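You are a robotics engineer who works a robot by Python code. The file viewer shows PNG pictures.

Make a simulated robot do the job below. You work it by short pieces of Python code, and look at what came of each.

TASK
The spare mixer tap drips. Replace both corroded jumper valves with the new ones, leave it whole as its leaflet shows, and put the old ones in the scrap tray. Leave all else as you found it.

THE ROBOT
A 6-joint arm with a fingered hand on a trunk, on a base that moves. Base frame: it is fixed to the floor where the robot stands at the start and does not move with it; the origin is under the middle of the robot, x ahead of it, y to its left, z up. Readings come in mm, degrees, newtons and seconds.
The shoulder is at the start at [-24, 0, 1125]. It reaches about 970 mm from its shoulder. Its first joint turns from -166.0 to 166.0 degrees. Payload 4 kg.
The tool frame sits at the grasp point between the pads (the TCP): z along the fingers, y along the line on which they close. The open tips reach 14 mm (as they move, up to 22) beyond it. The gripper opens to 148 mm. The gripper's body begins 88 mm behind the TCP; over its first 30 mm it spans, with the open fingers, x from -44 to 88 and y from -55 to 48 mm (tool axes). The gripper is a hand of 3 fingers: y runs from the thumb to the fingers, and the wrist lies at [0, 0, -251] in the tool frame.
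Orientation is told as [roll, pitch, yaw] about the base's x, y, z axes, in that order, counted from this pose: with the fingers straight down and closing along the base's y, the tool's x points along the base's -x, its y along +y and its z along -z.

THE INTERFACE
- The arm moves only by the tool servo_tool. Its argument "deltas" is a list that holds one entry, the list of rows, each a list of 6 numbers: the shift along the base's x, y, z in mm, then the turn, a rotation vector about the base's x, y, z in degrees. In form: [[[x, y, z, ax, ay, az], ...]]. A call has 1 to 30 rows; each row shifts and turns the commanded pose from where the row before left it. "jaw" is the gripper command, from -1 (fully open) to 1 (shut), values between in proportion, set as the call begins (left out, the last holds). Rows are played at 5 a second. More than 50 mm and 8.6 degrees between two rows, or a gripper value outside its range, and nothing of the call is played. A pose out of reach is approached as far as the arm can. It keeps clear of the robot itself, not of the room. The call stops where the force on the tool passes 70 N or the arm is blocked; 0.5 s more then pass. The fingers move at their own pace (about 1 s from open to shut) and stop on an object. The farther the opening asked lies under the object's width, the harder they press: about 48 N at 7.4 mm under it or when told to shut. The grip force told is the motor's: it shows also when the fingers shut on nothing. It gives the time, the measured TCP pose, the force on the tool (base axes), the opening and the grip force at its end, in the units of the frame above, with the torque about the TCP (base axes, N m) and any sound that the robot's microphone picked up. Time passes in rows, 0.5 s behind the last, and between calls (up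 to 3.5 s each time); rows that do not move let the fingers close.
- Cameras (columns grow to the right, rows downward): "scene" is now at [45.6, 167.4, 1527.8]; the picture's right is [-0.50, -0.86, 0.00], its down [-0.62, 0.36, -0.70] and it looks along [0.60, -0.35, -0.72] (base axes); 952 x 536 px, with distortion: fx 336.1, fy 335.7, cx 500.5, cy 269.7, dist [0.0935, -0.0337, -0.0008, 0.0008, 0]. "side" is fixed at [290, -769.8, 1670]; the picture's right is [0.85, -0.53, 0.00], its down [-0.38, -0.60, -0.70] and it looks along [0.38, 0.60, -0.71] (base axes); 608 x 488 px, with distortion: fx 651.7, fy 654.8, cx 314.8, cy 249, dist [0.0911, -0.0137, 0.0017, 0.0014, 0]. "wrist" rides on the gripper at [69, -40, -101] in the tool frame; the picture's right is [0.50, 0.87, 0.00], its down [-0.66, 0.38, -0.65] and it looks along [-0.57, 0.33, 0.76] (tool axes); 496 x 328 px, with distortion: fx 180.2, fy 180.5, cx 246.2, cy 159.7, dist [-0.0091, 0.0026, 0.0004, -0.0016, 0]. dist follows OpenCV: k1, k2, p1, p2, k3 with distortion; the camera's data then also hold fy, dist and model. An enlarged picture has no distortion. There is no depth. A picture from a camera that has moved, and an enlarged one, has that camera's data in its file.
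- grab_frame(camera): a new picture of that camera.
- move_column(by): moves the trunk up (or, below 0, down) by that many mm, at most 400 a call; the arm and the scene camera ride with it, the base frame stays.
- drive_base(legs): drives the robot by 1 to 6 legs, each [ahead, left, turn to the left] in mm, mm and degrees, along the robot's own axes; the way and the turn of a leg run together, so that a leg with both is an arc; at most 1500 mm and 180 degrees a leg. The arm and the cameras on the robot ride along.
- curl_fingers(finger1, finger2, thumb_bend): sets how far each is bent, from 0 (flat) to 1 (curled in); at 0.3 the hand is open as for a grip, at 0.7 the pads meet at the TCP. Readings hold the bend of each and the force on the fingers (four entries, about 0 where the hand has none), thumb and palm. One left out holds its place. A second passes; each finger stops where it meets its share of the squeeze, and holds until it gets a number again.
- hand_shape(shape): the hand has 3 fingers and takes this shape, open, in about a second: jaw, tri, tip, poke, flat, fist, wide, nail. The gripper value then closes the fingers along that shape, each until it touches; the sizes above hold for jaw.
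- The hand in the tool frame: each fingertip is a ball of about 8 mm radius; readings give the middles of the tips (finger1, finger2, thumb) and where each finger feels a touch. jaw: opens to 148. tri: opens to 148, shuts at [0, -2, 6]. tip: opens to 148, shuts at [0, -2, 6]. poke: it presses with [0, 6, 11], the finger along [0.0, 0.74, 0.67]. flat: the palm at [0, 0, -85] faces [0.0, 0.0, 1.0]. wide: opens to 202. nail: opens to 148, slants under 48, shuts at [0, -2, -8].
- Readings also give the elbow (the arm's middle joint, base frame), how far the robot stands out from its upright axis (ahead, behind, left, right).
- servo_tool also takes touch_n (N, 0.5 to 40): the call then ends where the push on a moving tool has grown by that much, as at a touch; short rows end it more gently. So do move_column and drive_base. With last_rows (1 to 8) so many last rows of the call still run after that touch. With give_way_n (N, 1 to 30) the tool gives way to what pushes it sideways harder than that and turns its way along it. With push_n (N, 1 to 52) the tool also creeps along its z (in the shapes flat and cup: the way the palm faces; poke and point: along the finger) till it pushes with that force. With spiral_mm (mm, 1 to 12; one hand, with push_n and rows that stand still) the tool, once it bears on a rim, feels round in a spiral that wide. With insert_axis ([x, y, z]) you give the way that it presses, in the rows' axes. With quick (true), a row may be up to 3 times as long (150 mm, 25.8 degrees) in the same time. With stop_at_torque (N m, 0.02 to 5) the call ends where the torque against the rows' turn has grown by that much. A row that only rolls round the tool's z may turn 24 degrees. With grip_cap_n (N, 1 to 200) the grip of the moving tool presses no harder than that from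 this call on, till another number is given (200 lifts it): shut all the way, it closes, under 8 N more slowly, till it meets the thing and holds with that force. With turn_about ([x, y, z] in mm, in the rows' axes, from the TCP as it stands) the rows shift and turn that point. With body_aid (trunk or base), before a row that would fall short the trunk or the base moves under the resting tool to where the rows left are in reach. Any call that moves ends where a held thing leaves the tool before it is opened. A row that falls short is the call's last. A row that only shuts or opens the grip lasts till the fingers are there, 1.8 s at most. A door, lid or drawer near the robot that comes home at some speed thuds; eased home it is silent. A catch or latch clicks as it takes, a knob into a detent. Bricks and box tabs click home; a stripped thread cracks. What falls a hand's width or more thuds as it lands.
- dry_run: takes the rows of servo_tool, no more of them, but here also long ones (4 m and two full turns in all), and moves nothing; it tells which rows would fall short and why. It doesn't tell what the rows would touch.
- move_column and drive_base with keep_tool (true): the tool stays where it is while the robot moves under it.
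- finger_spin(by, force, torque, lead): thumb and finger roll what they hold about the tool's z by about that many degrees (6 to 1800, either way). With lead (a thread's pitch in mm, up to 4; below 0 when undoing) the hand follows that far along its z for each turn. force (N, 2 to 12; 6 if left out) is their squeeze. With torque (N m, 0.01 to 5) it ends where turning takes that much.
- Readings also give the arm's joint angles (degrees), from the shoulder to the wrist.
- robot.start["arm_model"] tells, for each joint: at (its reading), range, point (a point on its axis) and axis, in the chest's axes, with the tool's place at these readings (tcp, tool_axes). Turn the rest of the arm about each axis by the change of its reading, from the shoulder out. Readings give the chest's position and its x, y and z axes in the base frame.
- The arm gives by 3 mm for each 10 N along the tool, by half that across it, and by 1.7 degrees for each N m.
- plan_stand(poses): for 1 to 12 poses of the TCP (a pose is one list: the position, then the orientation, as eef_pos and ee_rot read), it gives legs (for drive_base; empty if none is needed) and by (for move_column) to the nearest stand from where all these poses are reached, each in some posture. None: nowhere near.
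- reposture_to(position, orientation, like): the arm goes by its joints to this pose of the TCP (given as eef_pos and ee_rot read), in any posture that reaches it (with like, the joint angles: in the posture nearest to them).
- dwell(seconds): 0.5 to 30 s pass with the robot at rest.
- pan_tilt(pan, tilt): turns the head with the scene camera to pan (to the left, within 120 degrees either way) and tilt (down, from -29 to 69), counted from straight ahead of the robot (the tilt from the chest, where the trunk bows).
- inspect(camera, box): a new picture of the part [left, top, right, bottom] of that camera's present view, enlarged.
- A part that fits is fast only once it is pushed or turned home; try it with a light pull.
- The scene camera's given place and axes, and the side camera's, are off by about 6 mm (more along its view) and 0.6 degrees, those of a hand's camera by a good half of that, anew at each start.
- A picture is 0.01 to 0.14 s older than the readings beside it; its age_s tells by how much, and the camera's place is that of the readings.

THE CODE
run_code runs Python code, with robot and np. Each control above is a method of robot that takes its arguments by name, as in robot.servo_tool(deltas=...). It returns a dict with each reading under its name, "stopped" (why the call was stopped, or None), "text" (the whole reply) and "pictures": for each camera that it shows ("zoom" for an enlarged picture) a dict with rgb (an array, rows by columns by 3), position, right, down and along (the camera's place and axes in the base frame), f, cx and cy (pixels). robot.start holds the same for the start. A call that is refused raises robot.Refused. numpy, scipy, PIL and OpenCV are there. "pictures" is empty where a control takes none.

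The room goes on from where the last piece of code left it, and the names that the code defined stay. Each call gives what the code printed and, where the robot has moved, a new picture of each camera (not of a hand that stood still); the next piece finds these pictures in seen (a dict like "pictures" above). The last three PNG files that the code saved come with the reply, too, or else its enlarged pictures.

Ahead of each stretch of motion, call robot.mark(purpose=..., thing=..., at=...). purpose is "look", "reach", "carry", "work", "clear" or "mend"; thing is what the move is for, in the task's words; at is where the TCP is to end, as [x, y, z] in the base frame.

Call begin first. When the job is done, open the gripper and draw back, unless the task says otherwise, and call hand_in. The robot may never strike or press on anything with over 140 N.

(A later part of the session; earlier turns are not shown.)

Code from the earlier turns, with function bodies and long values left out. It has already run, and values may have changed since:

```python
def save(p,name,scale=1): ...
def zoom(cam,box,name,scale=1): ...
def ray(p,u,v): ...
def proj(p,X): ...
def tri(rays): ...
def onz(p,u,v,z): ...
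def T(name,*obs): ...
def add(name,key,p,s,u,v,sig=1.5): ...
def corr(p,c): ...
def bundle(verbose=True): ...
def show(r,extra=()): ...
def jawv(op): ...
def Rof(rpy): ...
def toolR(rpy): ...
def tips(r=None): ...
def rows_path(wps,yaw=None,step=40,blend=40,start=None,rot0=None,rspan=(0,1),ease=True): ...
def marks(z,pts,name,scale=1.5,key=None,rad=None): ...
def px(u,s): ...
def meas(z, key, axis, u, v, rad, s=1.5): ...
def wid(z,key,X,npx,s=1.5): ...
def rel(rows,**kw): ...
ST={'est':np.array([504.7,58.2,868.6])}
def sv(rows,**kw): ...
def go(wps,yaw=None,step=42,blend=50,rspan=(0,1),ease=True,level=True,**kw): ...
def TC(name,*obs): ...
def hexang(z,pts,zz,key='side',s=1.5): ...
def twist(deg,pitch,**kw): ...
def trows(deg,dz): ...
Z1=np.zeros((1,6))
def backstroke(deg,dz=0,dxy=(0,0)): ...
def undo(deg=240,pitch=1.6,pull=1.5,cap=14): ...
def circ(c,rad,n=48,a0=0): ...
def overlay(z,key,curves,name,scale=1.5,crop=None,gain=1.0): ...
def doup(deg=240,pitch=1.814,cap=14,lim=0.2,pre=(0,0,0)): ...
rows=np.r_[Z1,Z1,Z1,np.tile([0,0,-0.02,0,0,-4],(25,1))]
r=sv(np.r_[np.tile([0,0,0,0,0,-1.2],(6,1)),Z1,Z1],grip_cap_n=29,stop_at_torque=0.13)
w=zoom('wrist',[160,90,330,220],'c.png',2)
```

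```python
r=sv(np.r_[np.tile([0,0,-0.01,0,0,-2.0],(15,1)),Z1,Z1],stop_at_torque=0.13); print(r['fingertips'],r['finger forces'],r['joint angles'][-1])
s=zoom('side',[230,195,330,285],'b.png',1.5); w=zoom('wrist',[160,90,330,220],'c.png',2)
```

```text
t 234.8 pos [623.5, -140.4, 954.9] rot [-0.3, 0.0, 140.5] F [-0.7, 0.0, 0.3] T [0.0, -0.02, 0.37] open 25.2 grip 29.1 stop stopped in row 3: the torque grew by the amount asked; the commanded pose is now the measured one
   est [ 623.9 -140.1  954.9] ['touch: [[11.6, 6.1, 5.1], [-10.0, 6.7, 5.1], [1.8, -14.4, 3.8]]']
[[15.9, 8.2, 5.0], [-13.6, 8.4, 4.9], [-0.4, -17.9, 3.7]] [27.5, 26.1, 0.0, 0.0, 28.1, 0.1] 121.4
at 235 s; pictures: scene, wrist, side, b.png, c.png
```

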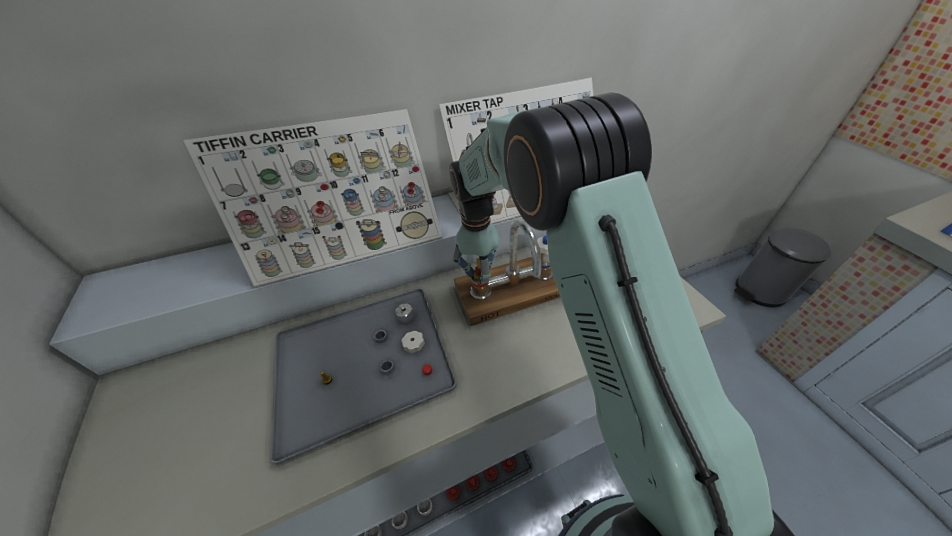

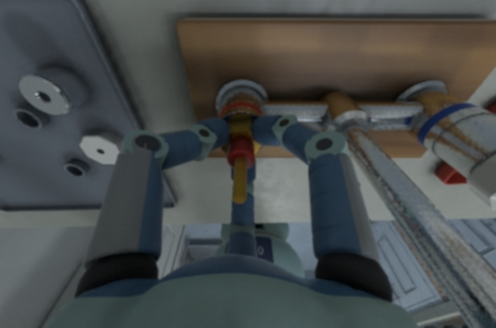

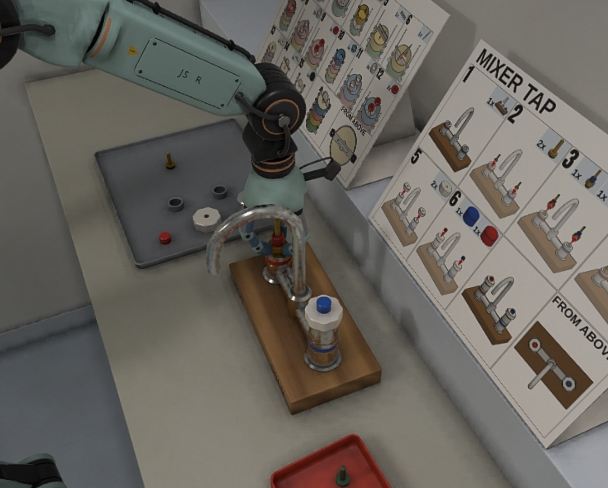

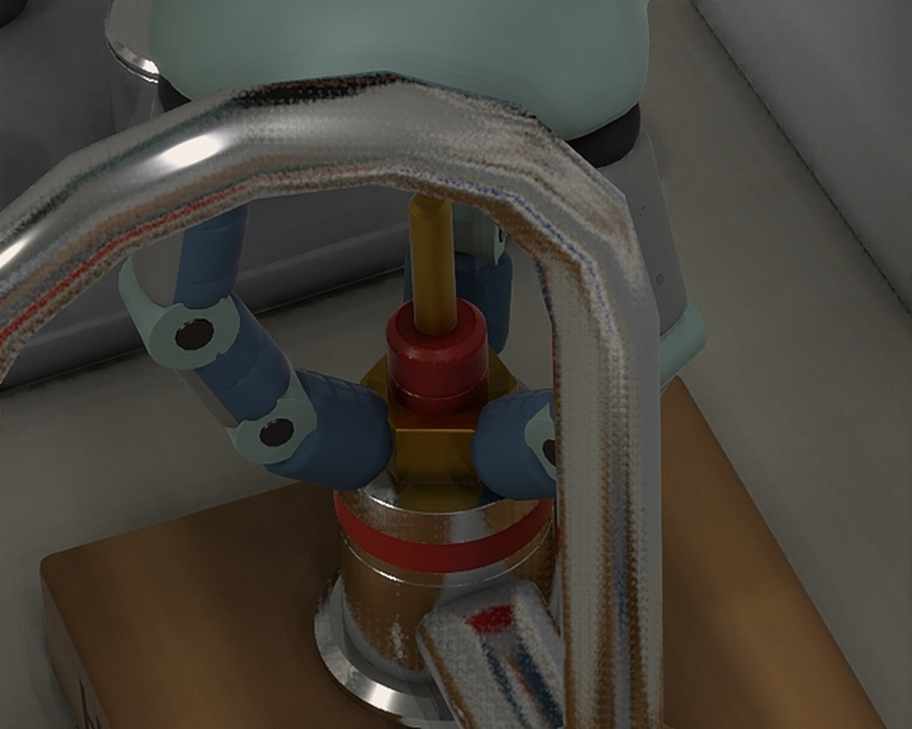

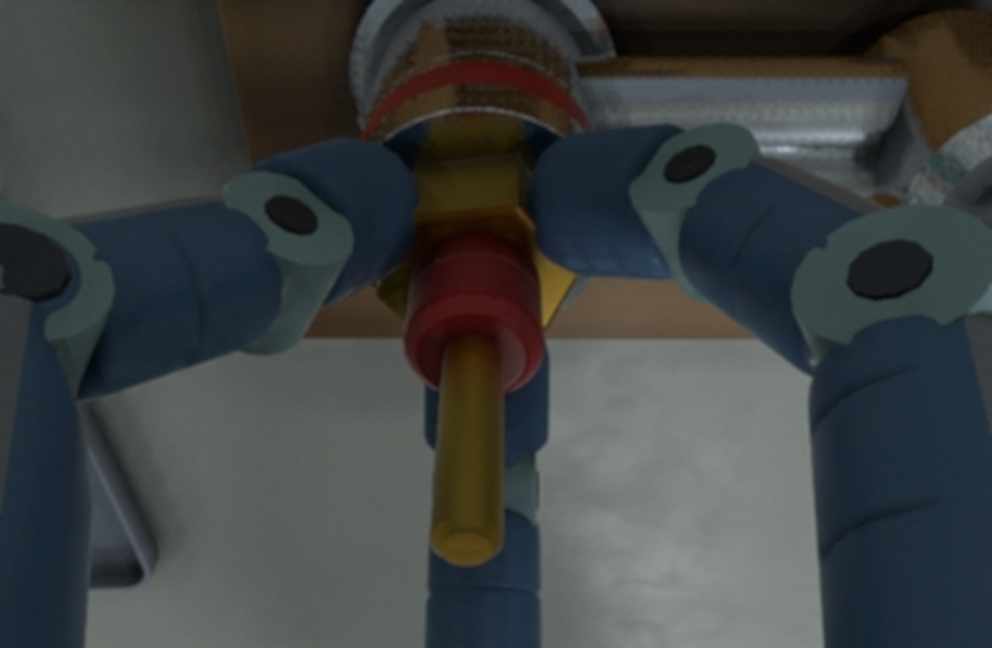

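```python
sHomeH=s
robot.mark(purpose='clear',thing='headwork of the hot side',at=[625,-140,1030])
r=sv([[0,0,0],[0.4,0.2,1.5]],op=44)
robot.mark(purpose='reach',thing='shroud of the hot side',at=[668,48,882])
e=ST['est']
r=go([[e[0],e[1],1050],[655,0,1040],[667.8,48,960],[667.8,48,882]],yaw=-95,op=54,blend=45,rspan=(0.1,0.85))
s=zoom('side',[230,195,330,285],'a.png',1.5); sHW_H=s; s=zoom('side',[200,150,310,240],'b.png',1.5); w=zoom('wrist',[160,90,330,220],'c.png',2)
```

```text
t 236.3 pos [623.2, -140.1, 956.0] rot [-0.4, 0.1, 139.8] F [-0.2, 0.6, -0.8] T [-0.04, 0.01, -0.04] open 43.1 grip 0.0 stop None
   est [ 624.  -139.9  956.3] []
t 241.1 pos [667.6, 47.6, 881.5] rot [-0.2, -0.2, -95.2] F [0.3, 0.0, 0.2] T [0.0, -0.01, 0.02] open 53.0 grip 0.0 stop None
   est [667.7  47.9 881.9] []
at 241 s; pictures: scene, wrist, side, a.png, b.png, c.png
```

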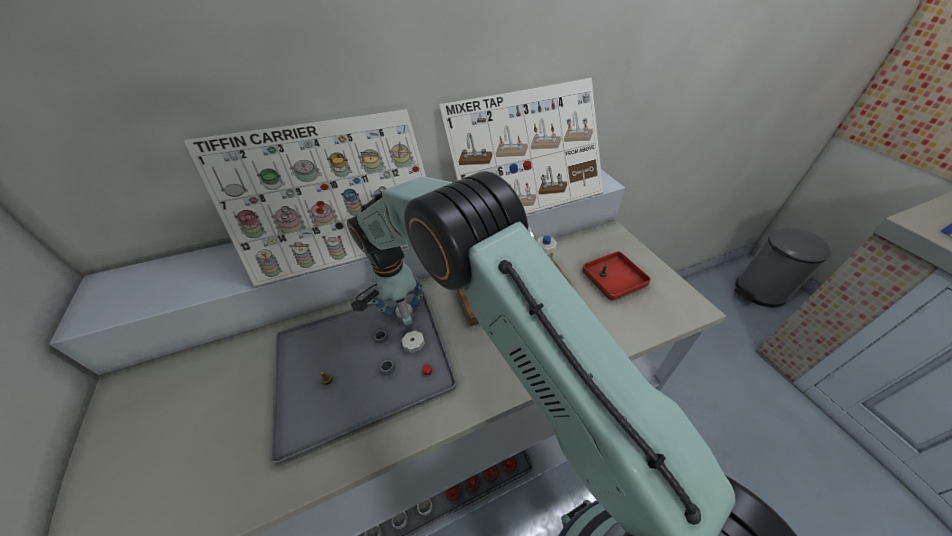

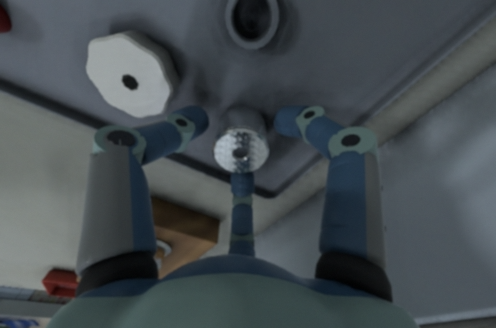

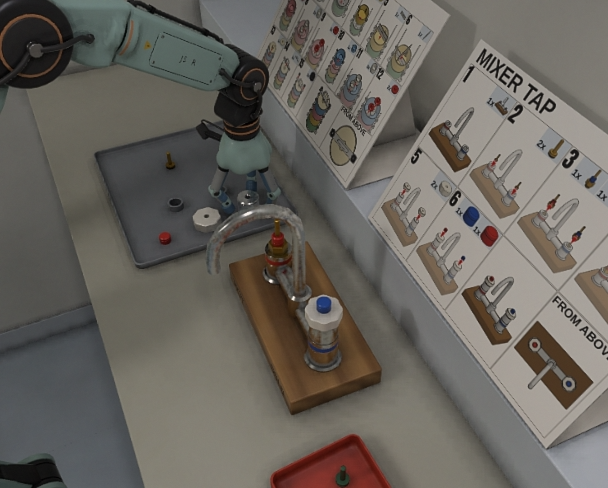

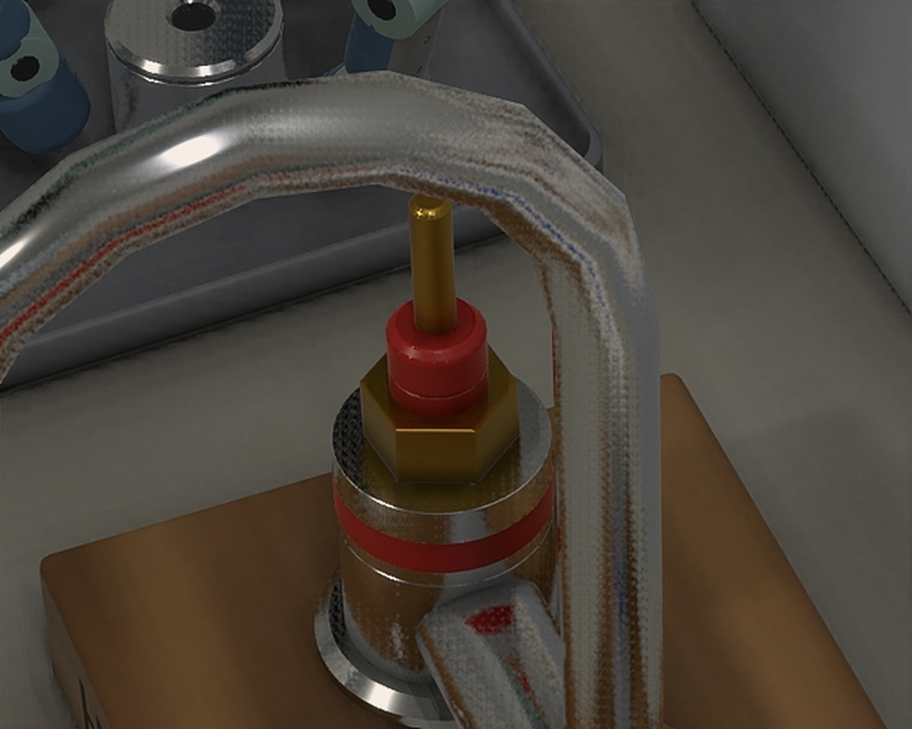

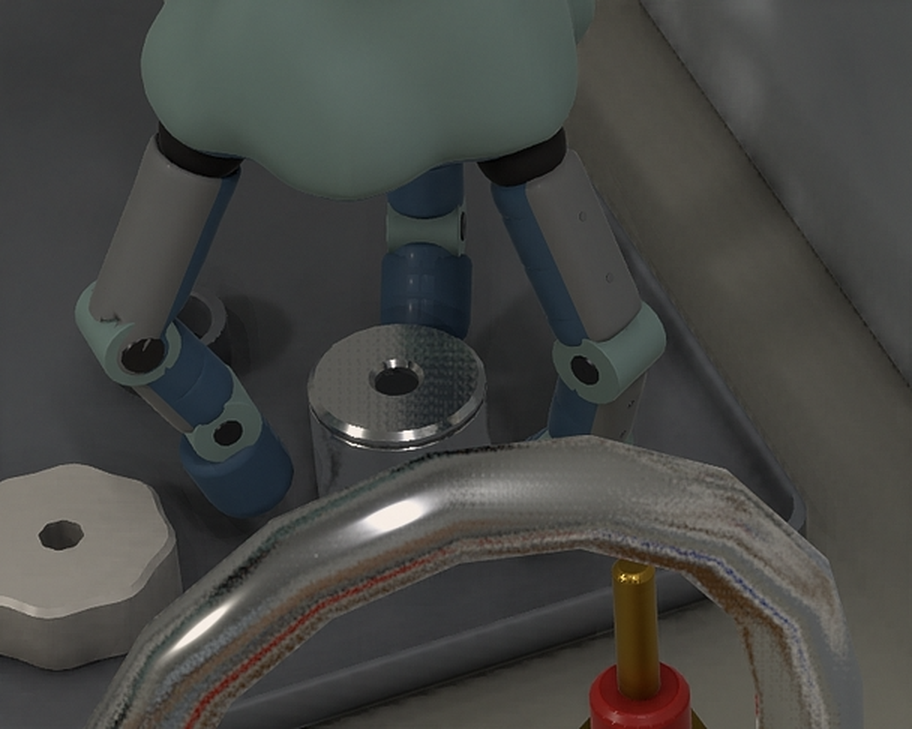

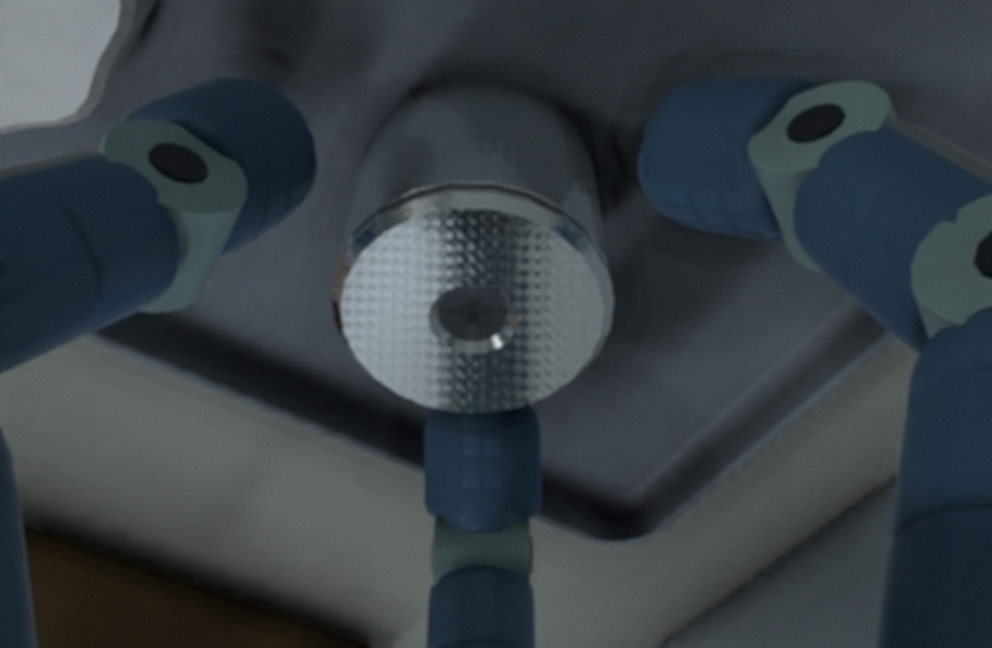

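```python
r=sv([[-0.8,-0.4,0]]+[[0,0,0]]*4,jaw=1,grip_cap_n=14)
print(r['fingertips'],r['finger forces'])
robot.mark(purpose='carry',thing='shroud of the hot side',at=[625,-140,968])
e=ST['est']; HOT=np.array([624.6,-139.7])
r=go([[e[0],e[1],1000],[640,-60,1062],[*HOT,1066],[*HOT,1004]],blend=40)
s=zoom('side',[230,185,330,275],'b.png',1.5); w=zoom('wrist',[160,60,330,190],'c.png',2); c=zoom('scene',[430,235,540,305],'a.png',1.5)
```

```text
t 243.1 pos [667.6, 47.8, 881.5] rot [-0.2, -0.2, -95.2] F [0.4, -0.6, -0.4] T [0.03, 0.0, 0.0] open 32.9 grip 14.3 stop None
   est [667.1  47.6 881.7] ['mean force: [0.14, 0.24, 0.24]', 'touch: [[16.8, 11.5, 7.2], [-17.6, 9.2, 5.6], [0.1, -16.7, 5.8]]']
[[20.8, 13.9, 6.1], [-22.4, 12.7, 6.2], [-0.6, -21.7, 7.0]] [11.9, 13.0, 0.0, 0.0, 12.9, 0.0]
t 245.9 pos [625.8, -139.0, 1003.4] rot [0.0, 0.0, -95.1] F [-0.3, 0.8, 0.3] T [0.0, -0.02, 0.04] open 33.0 grip 13.4 stop None
   est [ 625.  -139.5 1003.8] ['touch: [[17.2, 10.3, 6.2], [-17.6, 9.7, 5.7], [0.1, -17.1, 5.9]]']
at 246 s; pictures: scene, wrist, side, b.png, c.png, a.png
```

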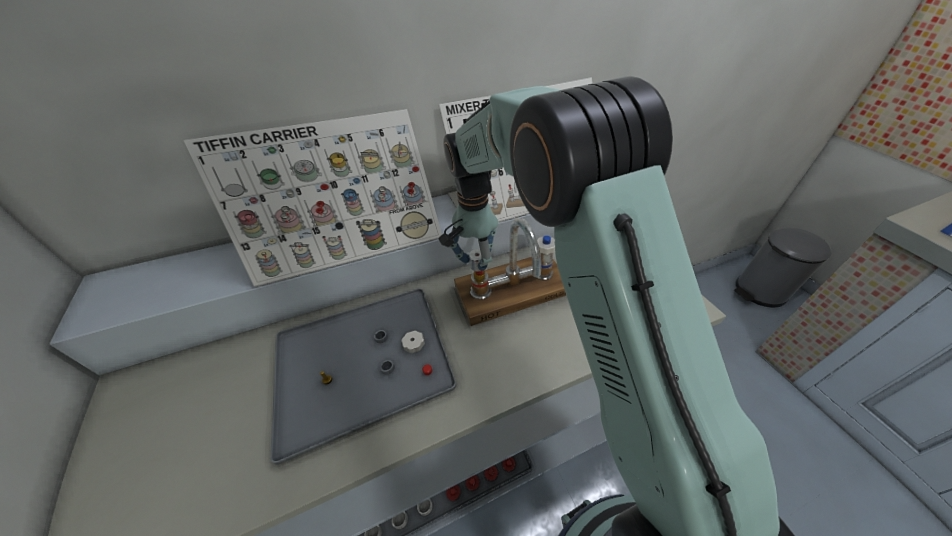

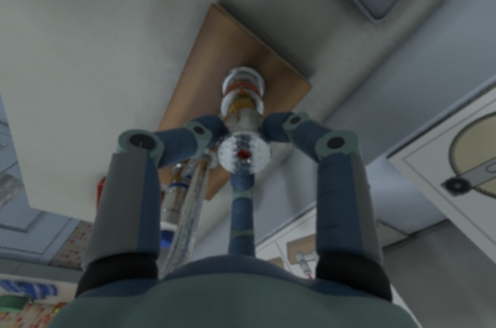

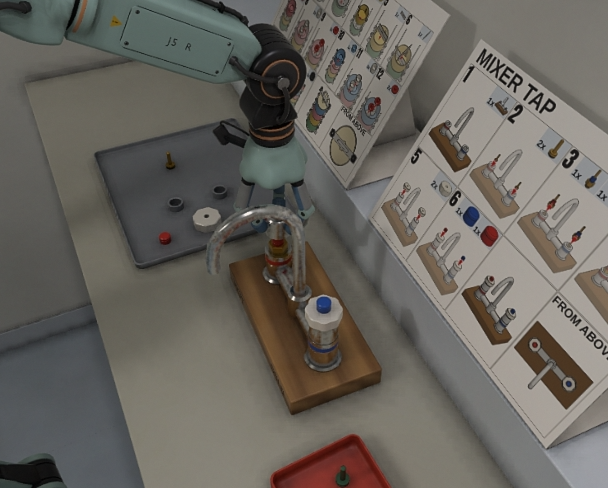

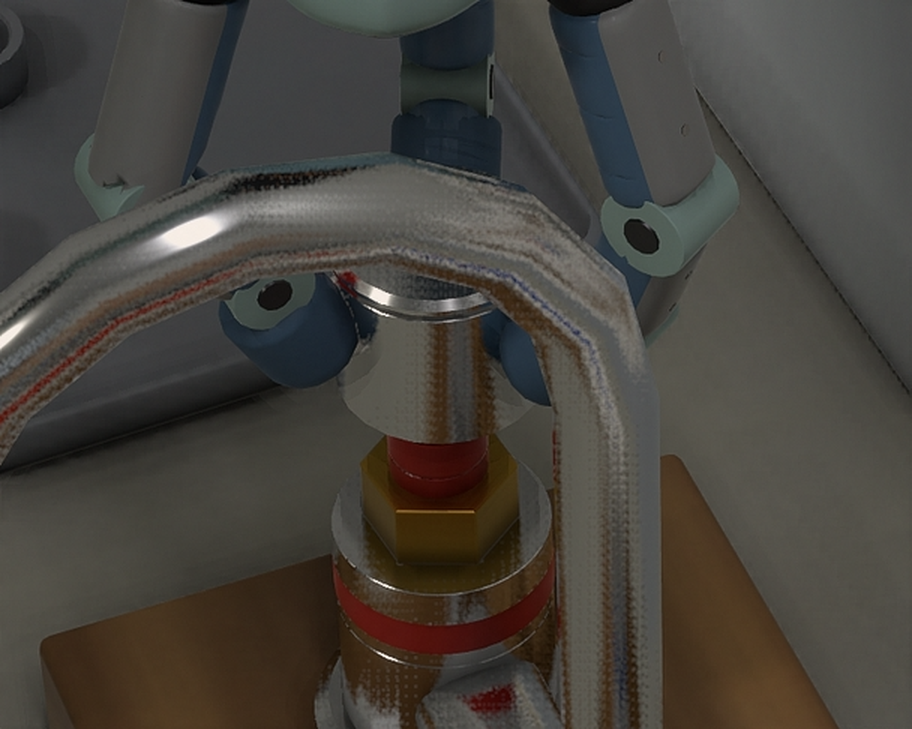

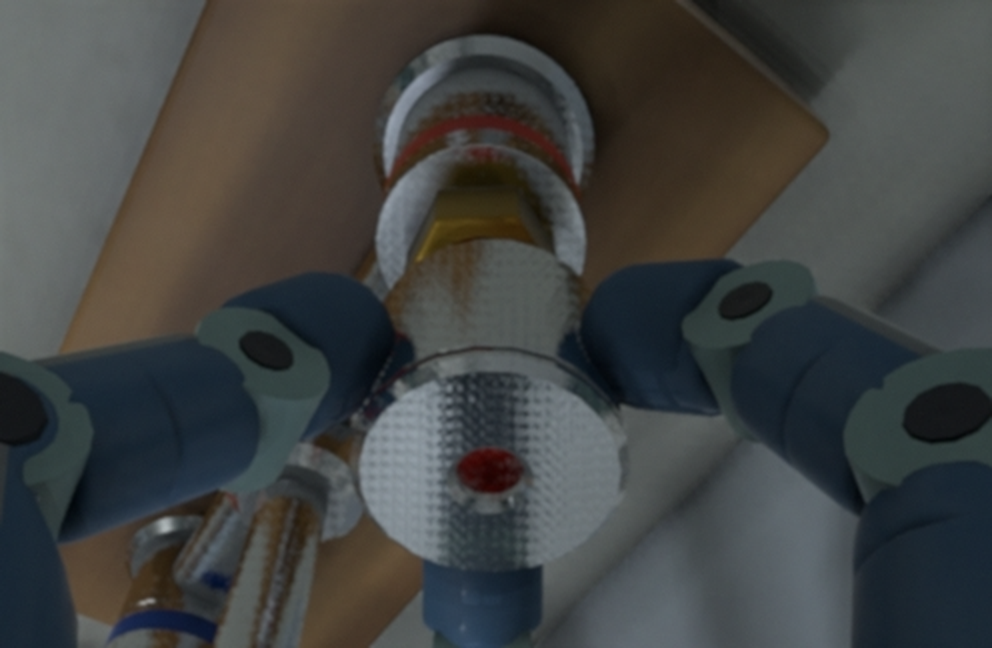

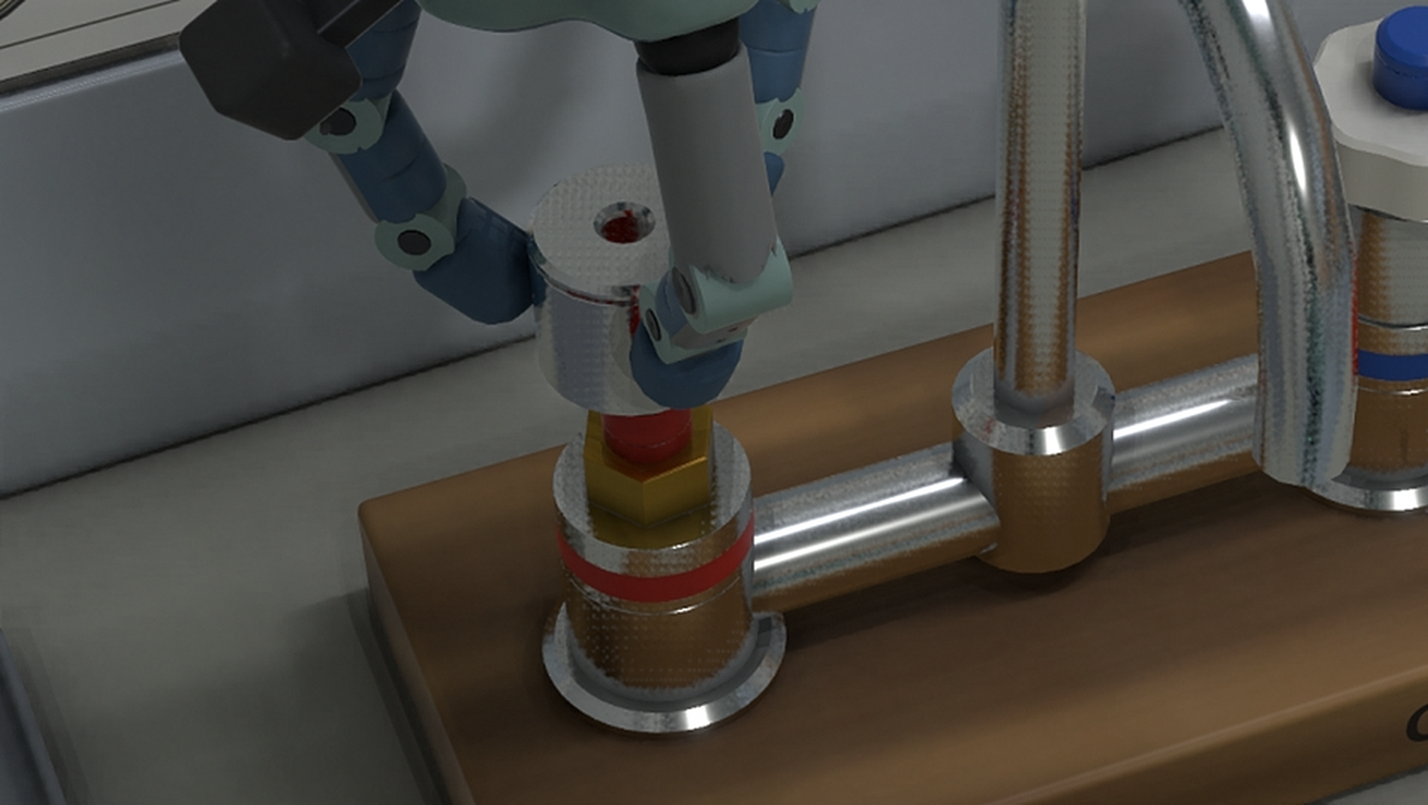

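```python
r=sv([[-1.7,-0.8,0],[0,0,-2],[0,0,-3],[0,0,-3]]+[[0,0,-4]]*5+[[0,0,-2]]*3+[[0,0,-1]]*6,touch_n=3.5)
print(r['fingertips'],r['finger forces'])
s=zoom('side',[230,185,330,275],'b.png',1.5); w=zoom('wrist',[160,90,330,220],'c.png',2); c=zoom('scene',[430,235,540,305],'a.png',1.5)
```

```text
t 250.2 pos [622.7, -140.9, 966.9] rot [0.1, 0.0, -95.1] F [-0.1, -0.1, 0.9] T [0.0, 0.02, 0.03] open 33.3 grip 14.3 stop stopped in row 18: the force on the tool changed by as much as was asked; the commanded pose now lies on the row's line, as far along as the tool got
   est [ 622.7 -140.9  966.9] ['touch: [[17.2, 11.1, 5.3], [-18.2, 9.5, 5.1], [-0.3, -17.2, 6.2]]']
[[22.0, 12.8, 6.5], [-22.1, 12.7, 5.3], [-0.6, -21.7, 7.0]] [13.3, 13.6, 0.0, 0.0, 13.6, 0.1]
at 250 s; pictures: scene, wrist, side, b.png, c.png, a.png
```

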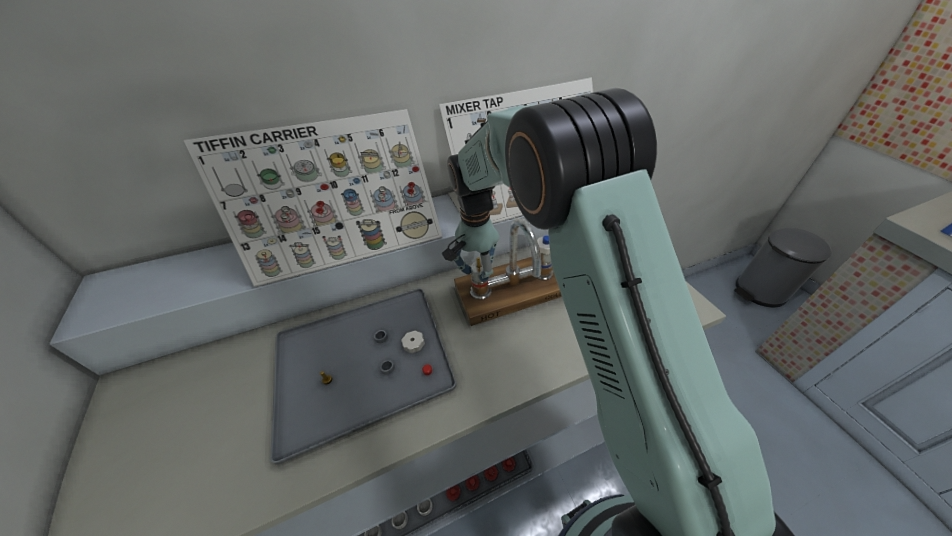

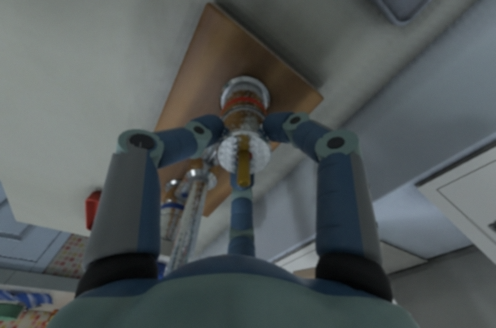

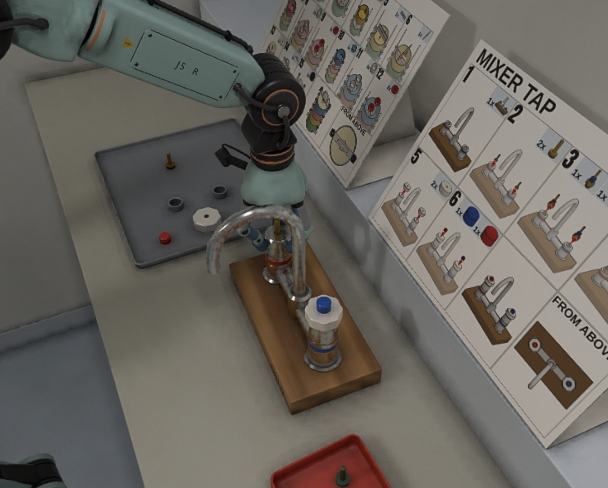

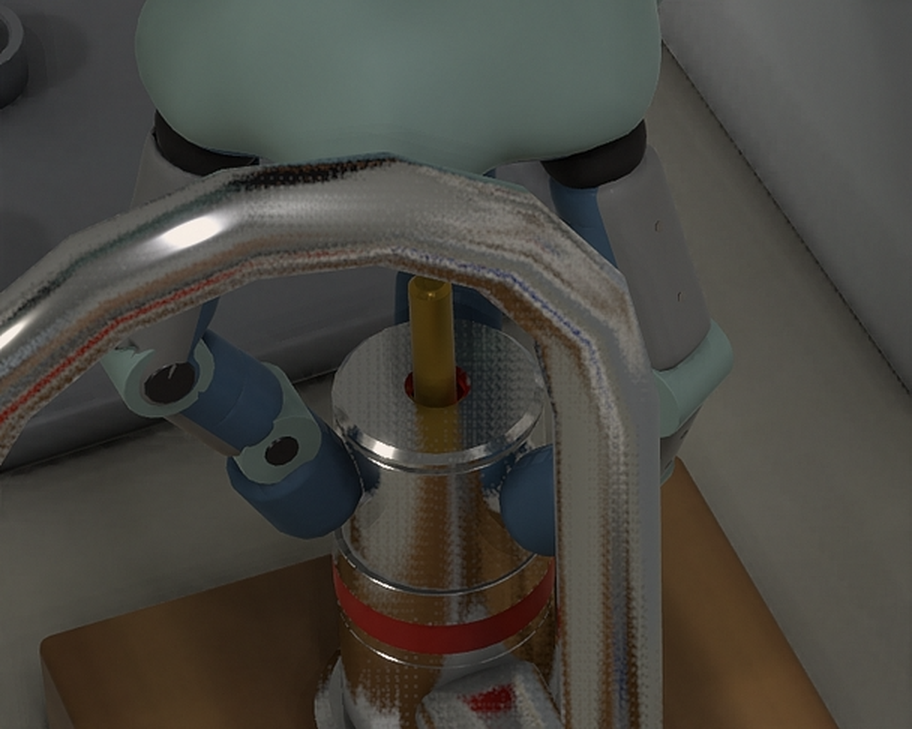

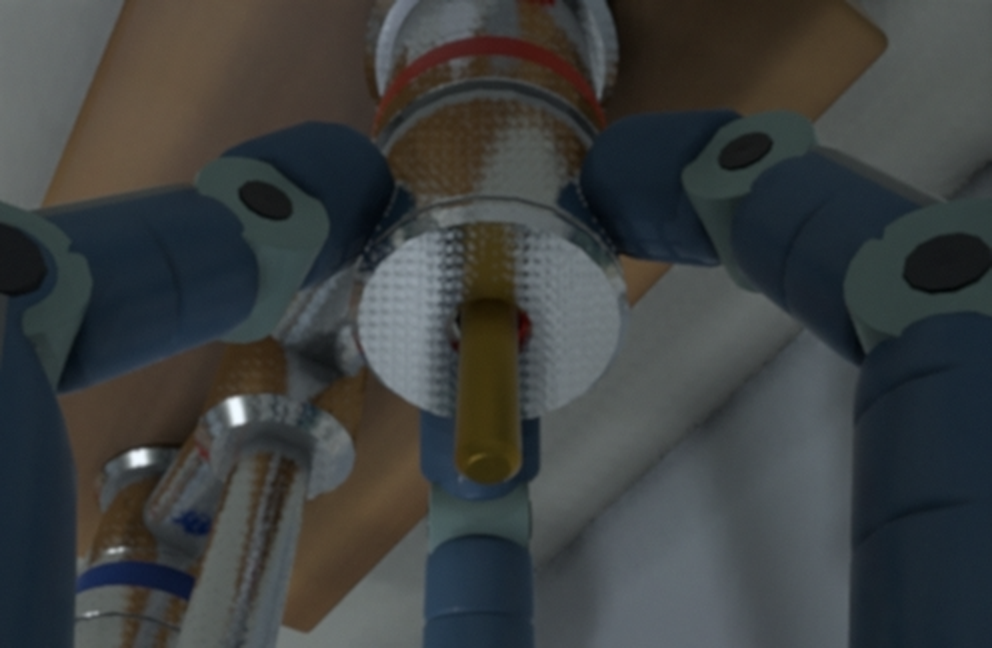

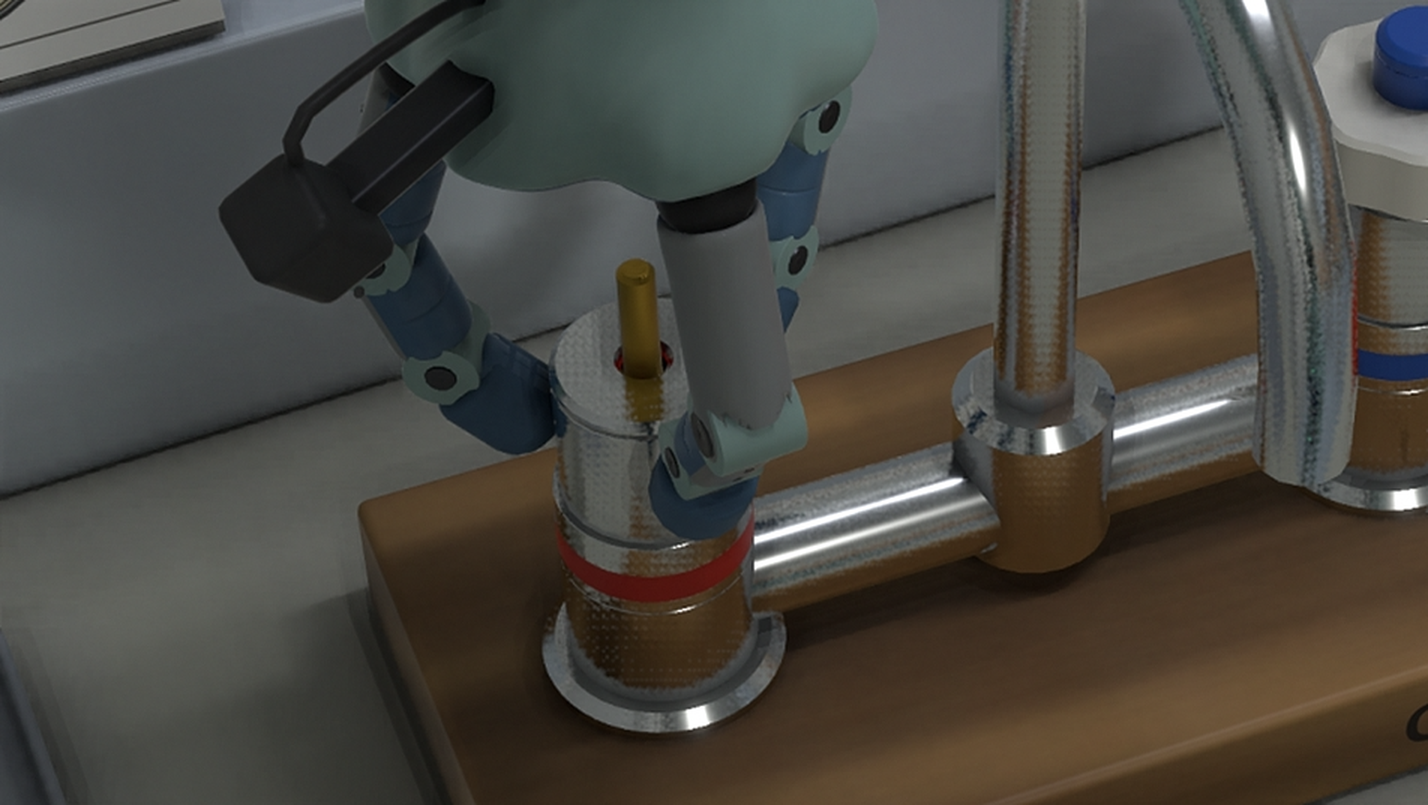

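```python
ST['est'][:2]=[623.1,-140.5]
robot.mark(purpose='clear',thing='shroud of the hot side',at=[623,-140,1030])
r=sv([[0,0,0],[0,0,0.3]],op=54)
robot.mark(purpose='reach',thing='handle of the hot side',at=[588,58,870])
e=ST['est']
r=go([[e[0],e[1],1050],[592,30,1020],[587.9,58,950],[587.9,58,870.0]],op=62,blend=45)
s=zoom('side',[155,170,265,260],'b.png',1.5); w=zoom('wrist',[160,90,330,220],'c.png',2); sShH=zoom('side',[230,185,330,275],'a.png',1.5)
```

```text
t 251.5 pos [622.7, -140.9, 966.7] rot [0.1, 0.0, -95.1] F [-0.7, 0.8, 0.7] T [0.0, 0.01, 0.0] open 54.7 grip 0.0 stop None
   est [ 623.  -140.6  967. ] []
t 254.1 pos [587.9, 58.6, 870.3] rot [0.0, 0.0, -95.1] F [0.1, -0.4, -0.4] T [0.0, -0.01, -0.01] open 62.1 grip 0.0 stop None
   est [587.9  58.2 870.1] []
at 254 s; pictures: scene, wrist, side, b.png, c.png, a.png
```

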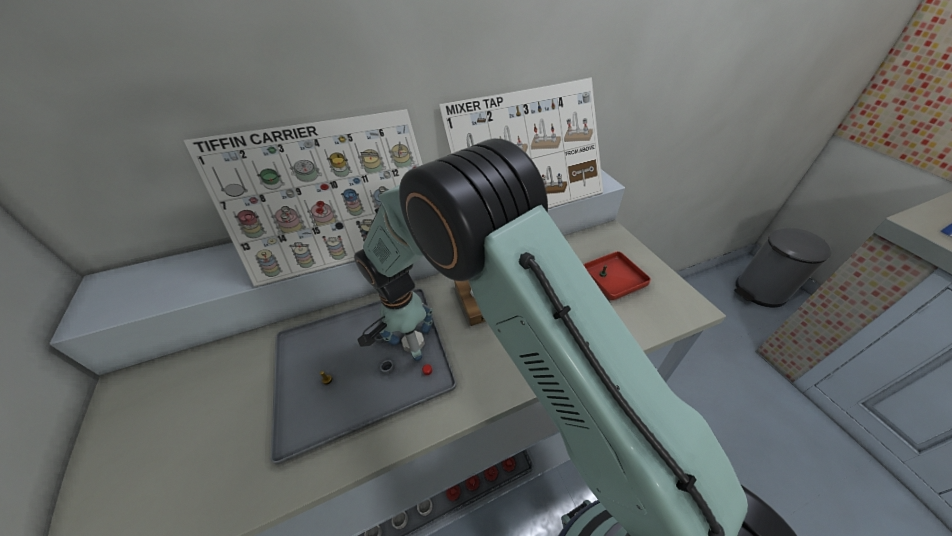

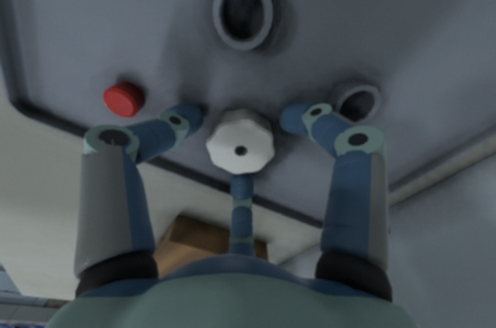

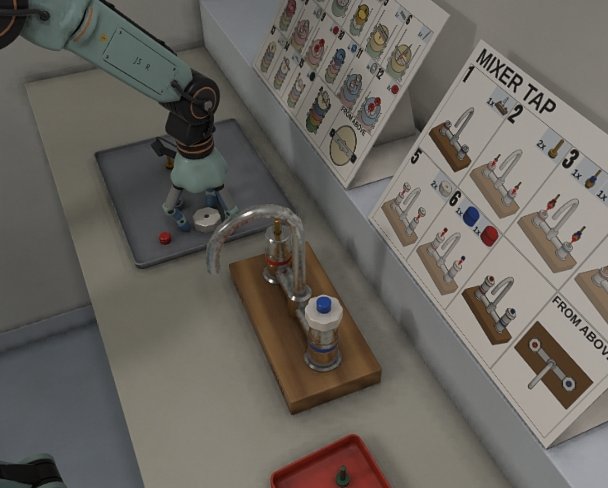

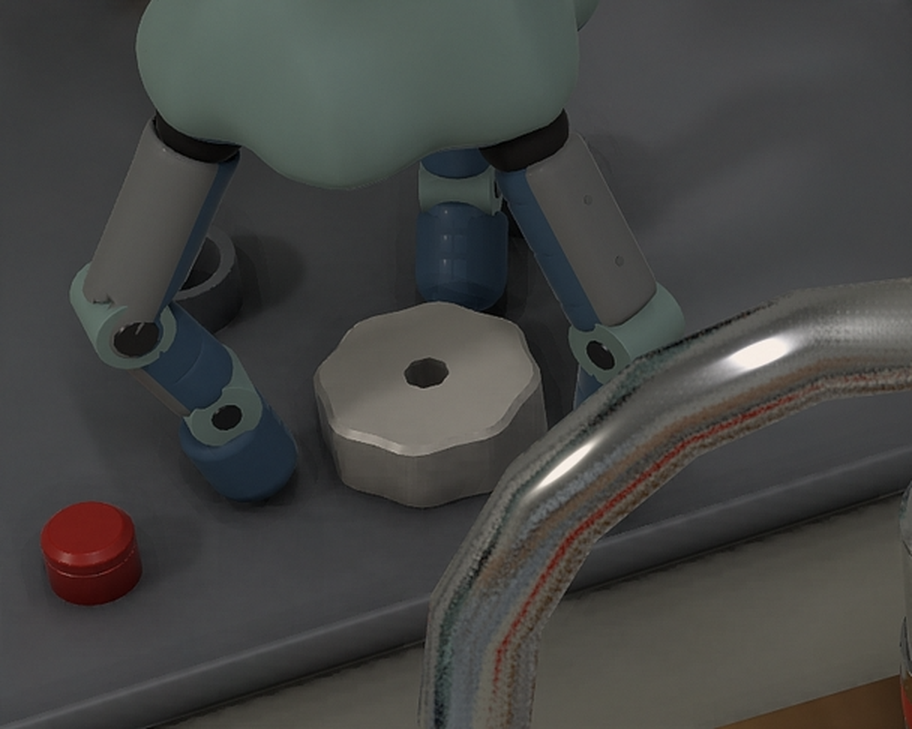

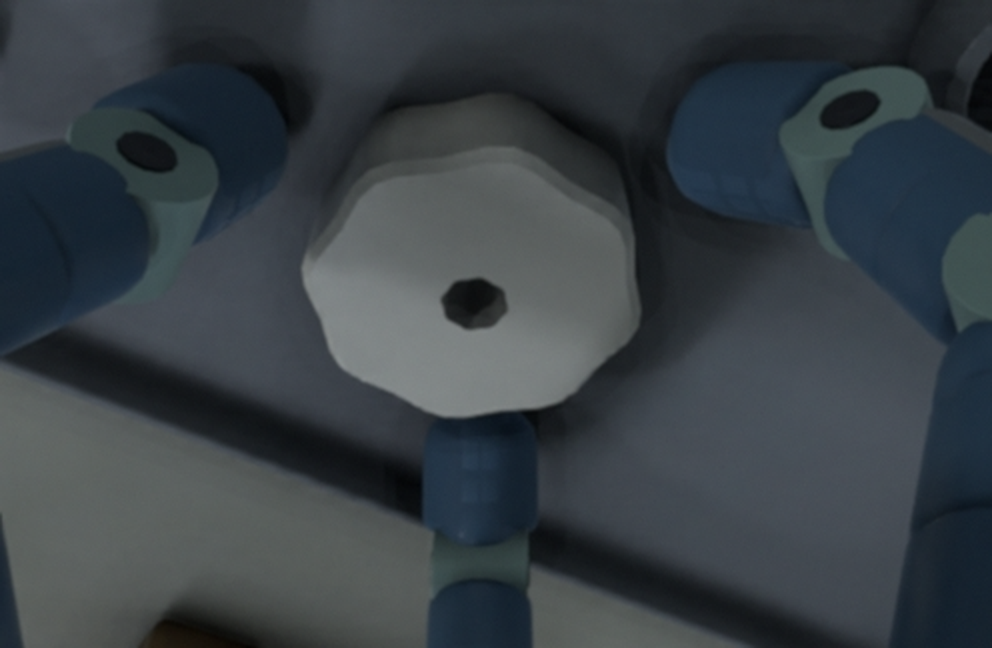

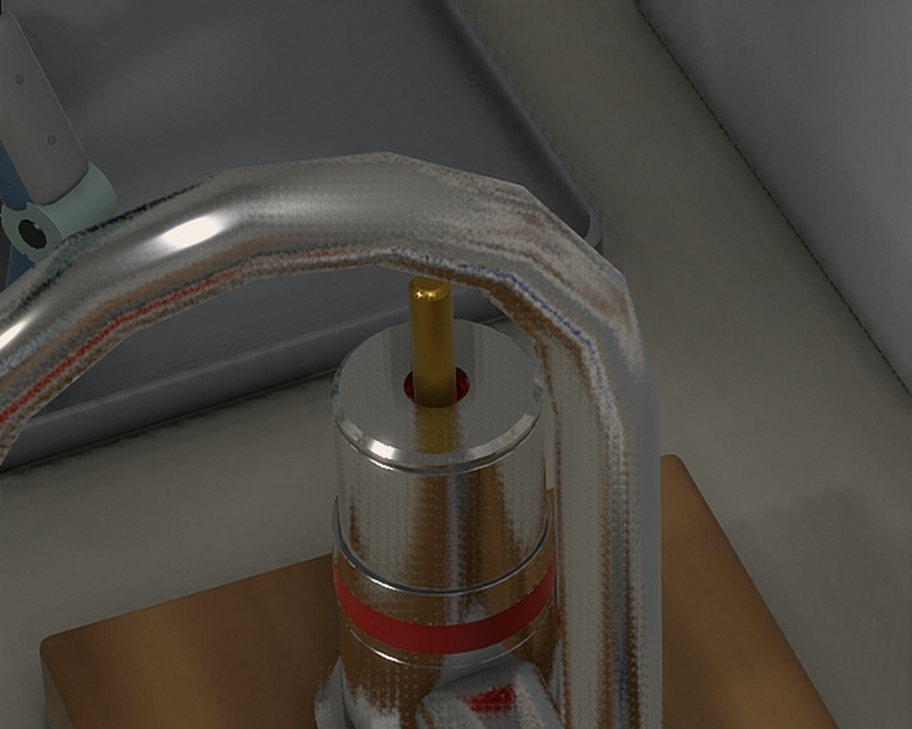

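```python
r=sv([[-0.4,-0.2,0]]+[[0,0,0]]*4,jaw=1,grip_cap_n=14)
print(r['fingertips'],r['finger forces'])
robot.mark(purpose='carry',thing='handle of the hot side',at=[625,-140,991])
e=ST['est']
r=go([[e[0],e[1],990],[612,-70,1050],[*HOT,1055],[*HOT,1022]],blend=40)
s=zoom('side',[230,175,330,265],'b.png',1.5); w=zoom('wrist',[160,60,330,190],'c.png',2); c=zoom('scene',[430,235,540,305],'a.png',1.5)
```

```text
t 256.0 pos [587.5, 57.3, 870.5] rot [0.1, 0.0, -95.1] F [0.3, 0.0, 0.3] T [-0.01, 0.01, -0.01] open 44.1 grip 14.1 stop None
   est [587.5  57.8 870.2] ['mean force: [-0.24, -0.28, -0.13]', 'touch: [[20.8, 13.8, 5.0], [-22.2, 12.7, 5.0], [1.5, -22.8, 5.1]]']
[[25.3, 15.2, 5.3], [-25.9, 15.0, 5.0], [0.6, -27.9, 5.2]] [11.6, 12.2, 0.0, 0.0, 11.7, 0.1]
t 258.5 pos [623.4, -140.5, 1020.6] rot [0.0, 0.1, -95.1] F [1.2, 0.5, 0.1] T [-0.03, -0.03, -0.01] open 43.9 grip 14.0 stop None
   est [ 624.2 -139.9 1021.6] ['touch: [[21.1, 12.4, 5.0], [-21.7, 12.1, 4.7], [0.7, -23.7, 4.7]]']
at 258 s; pictures: scene, wrist, side, b.png, c.png, a.png
```

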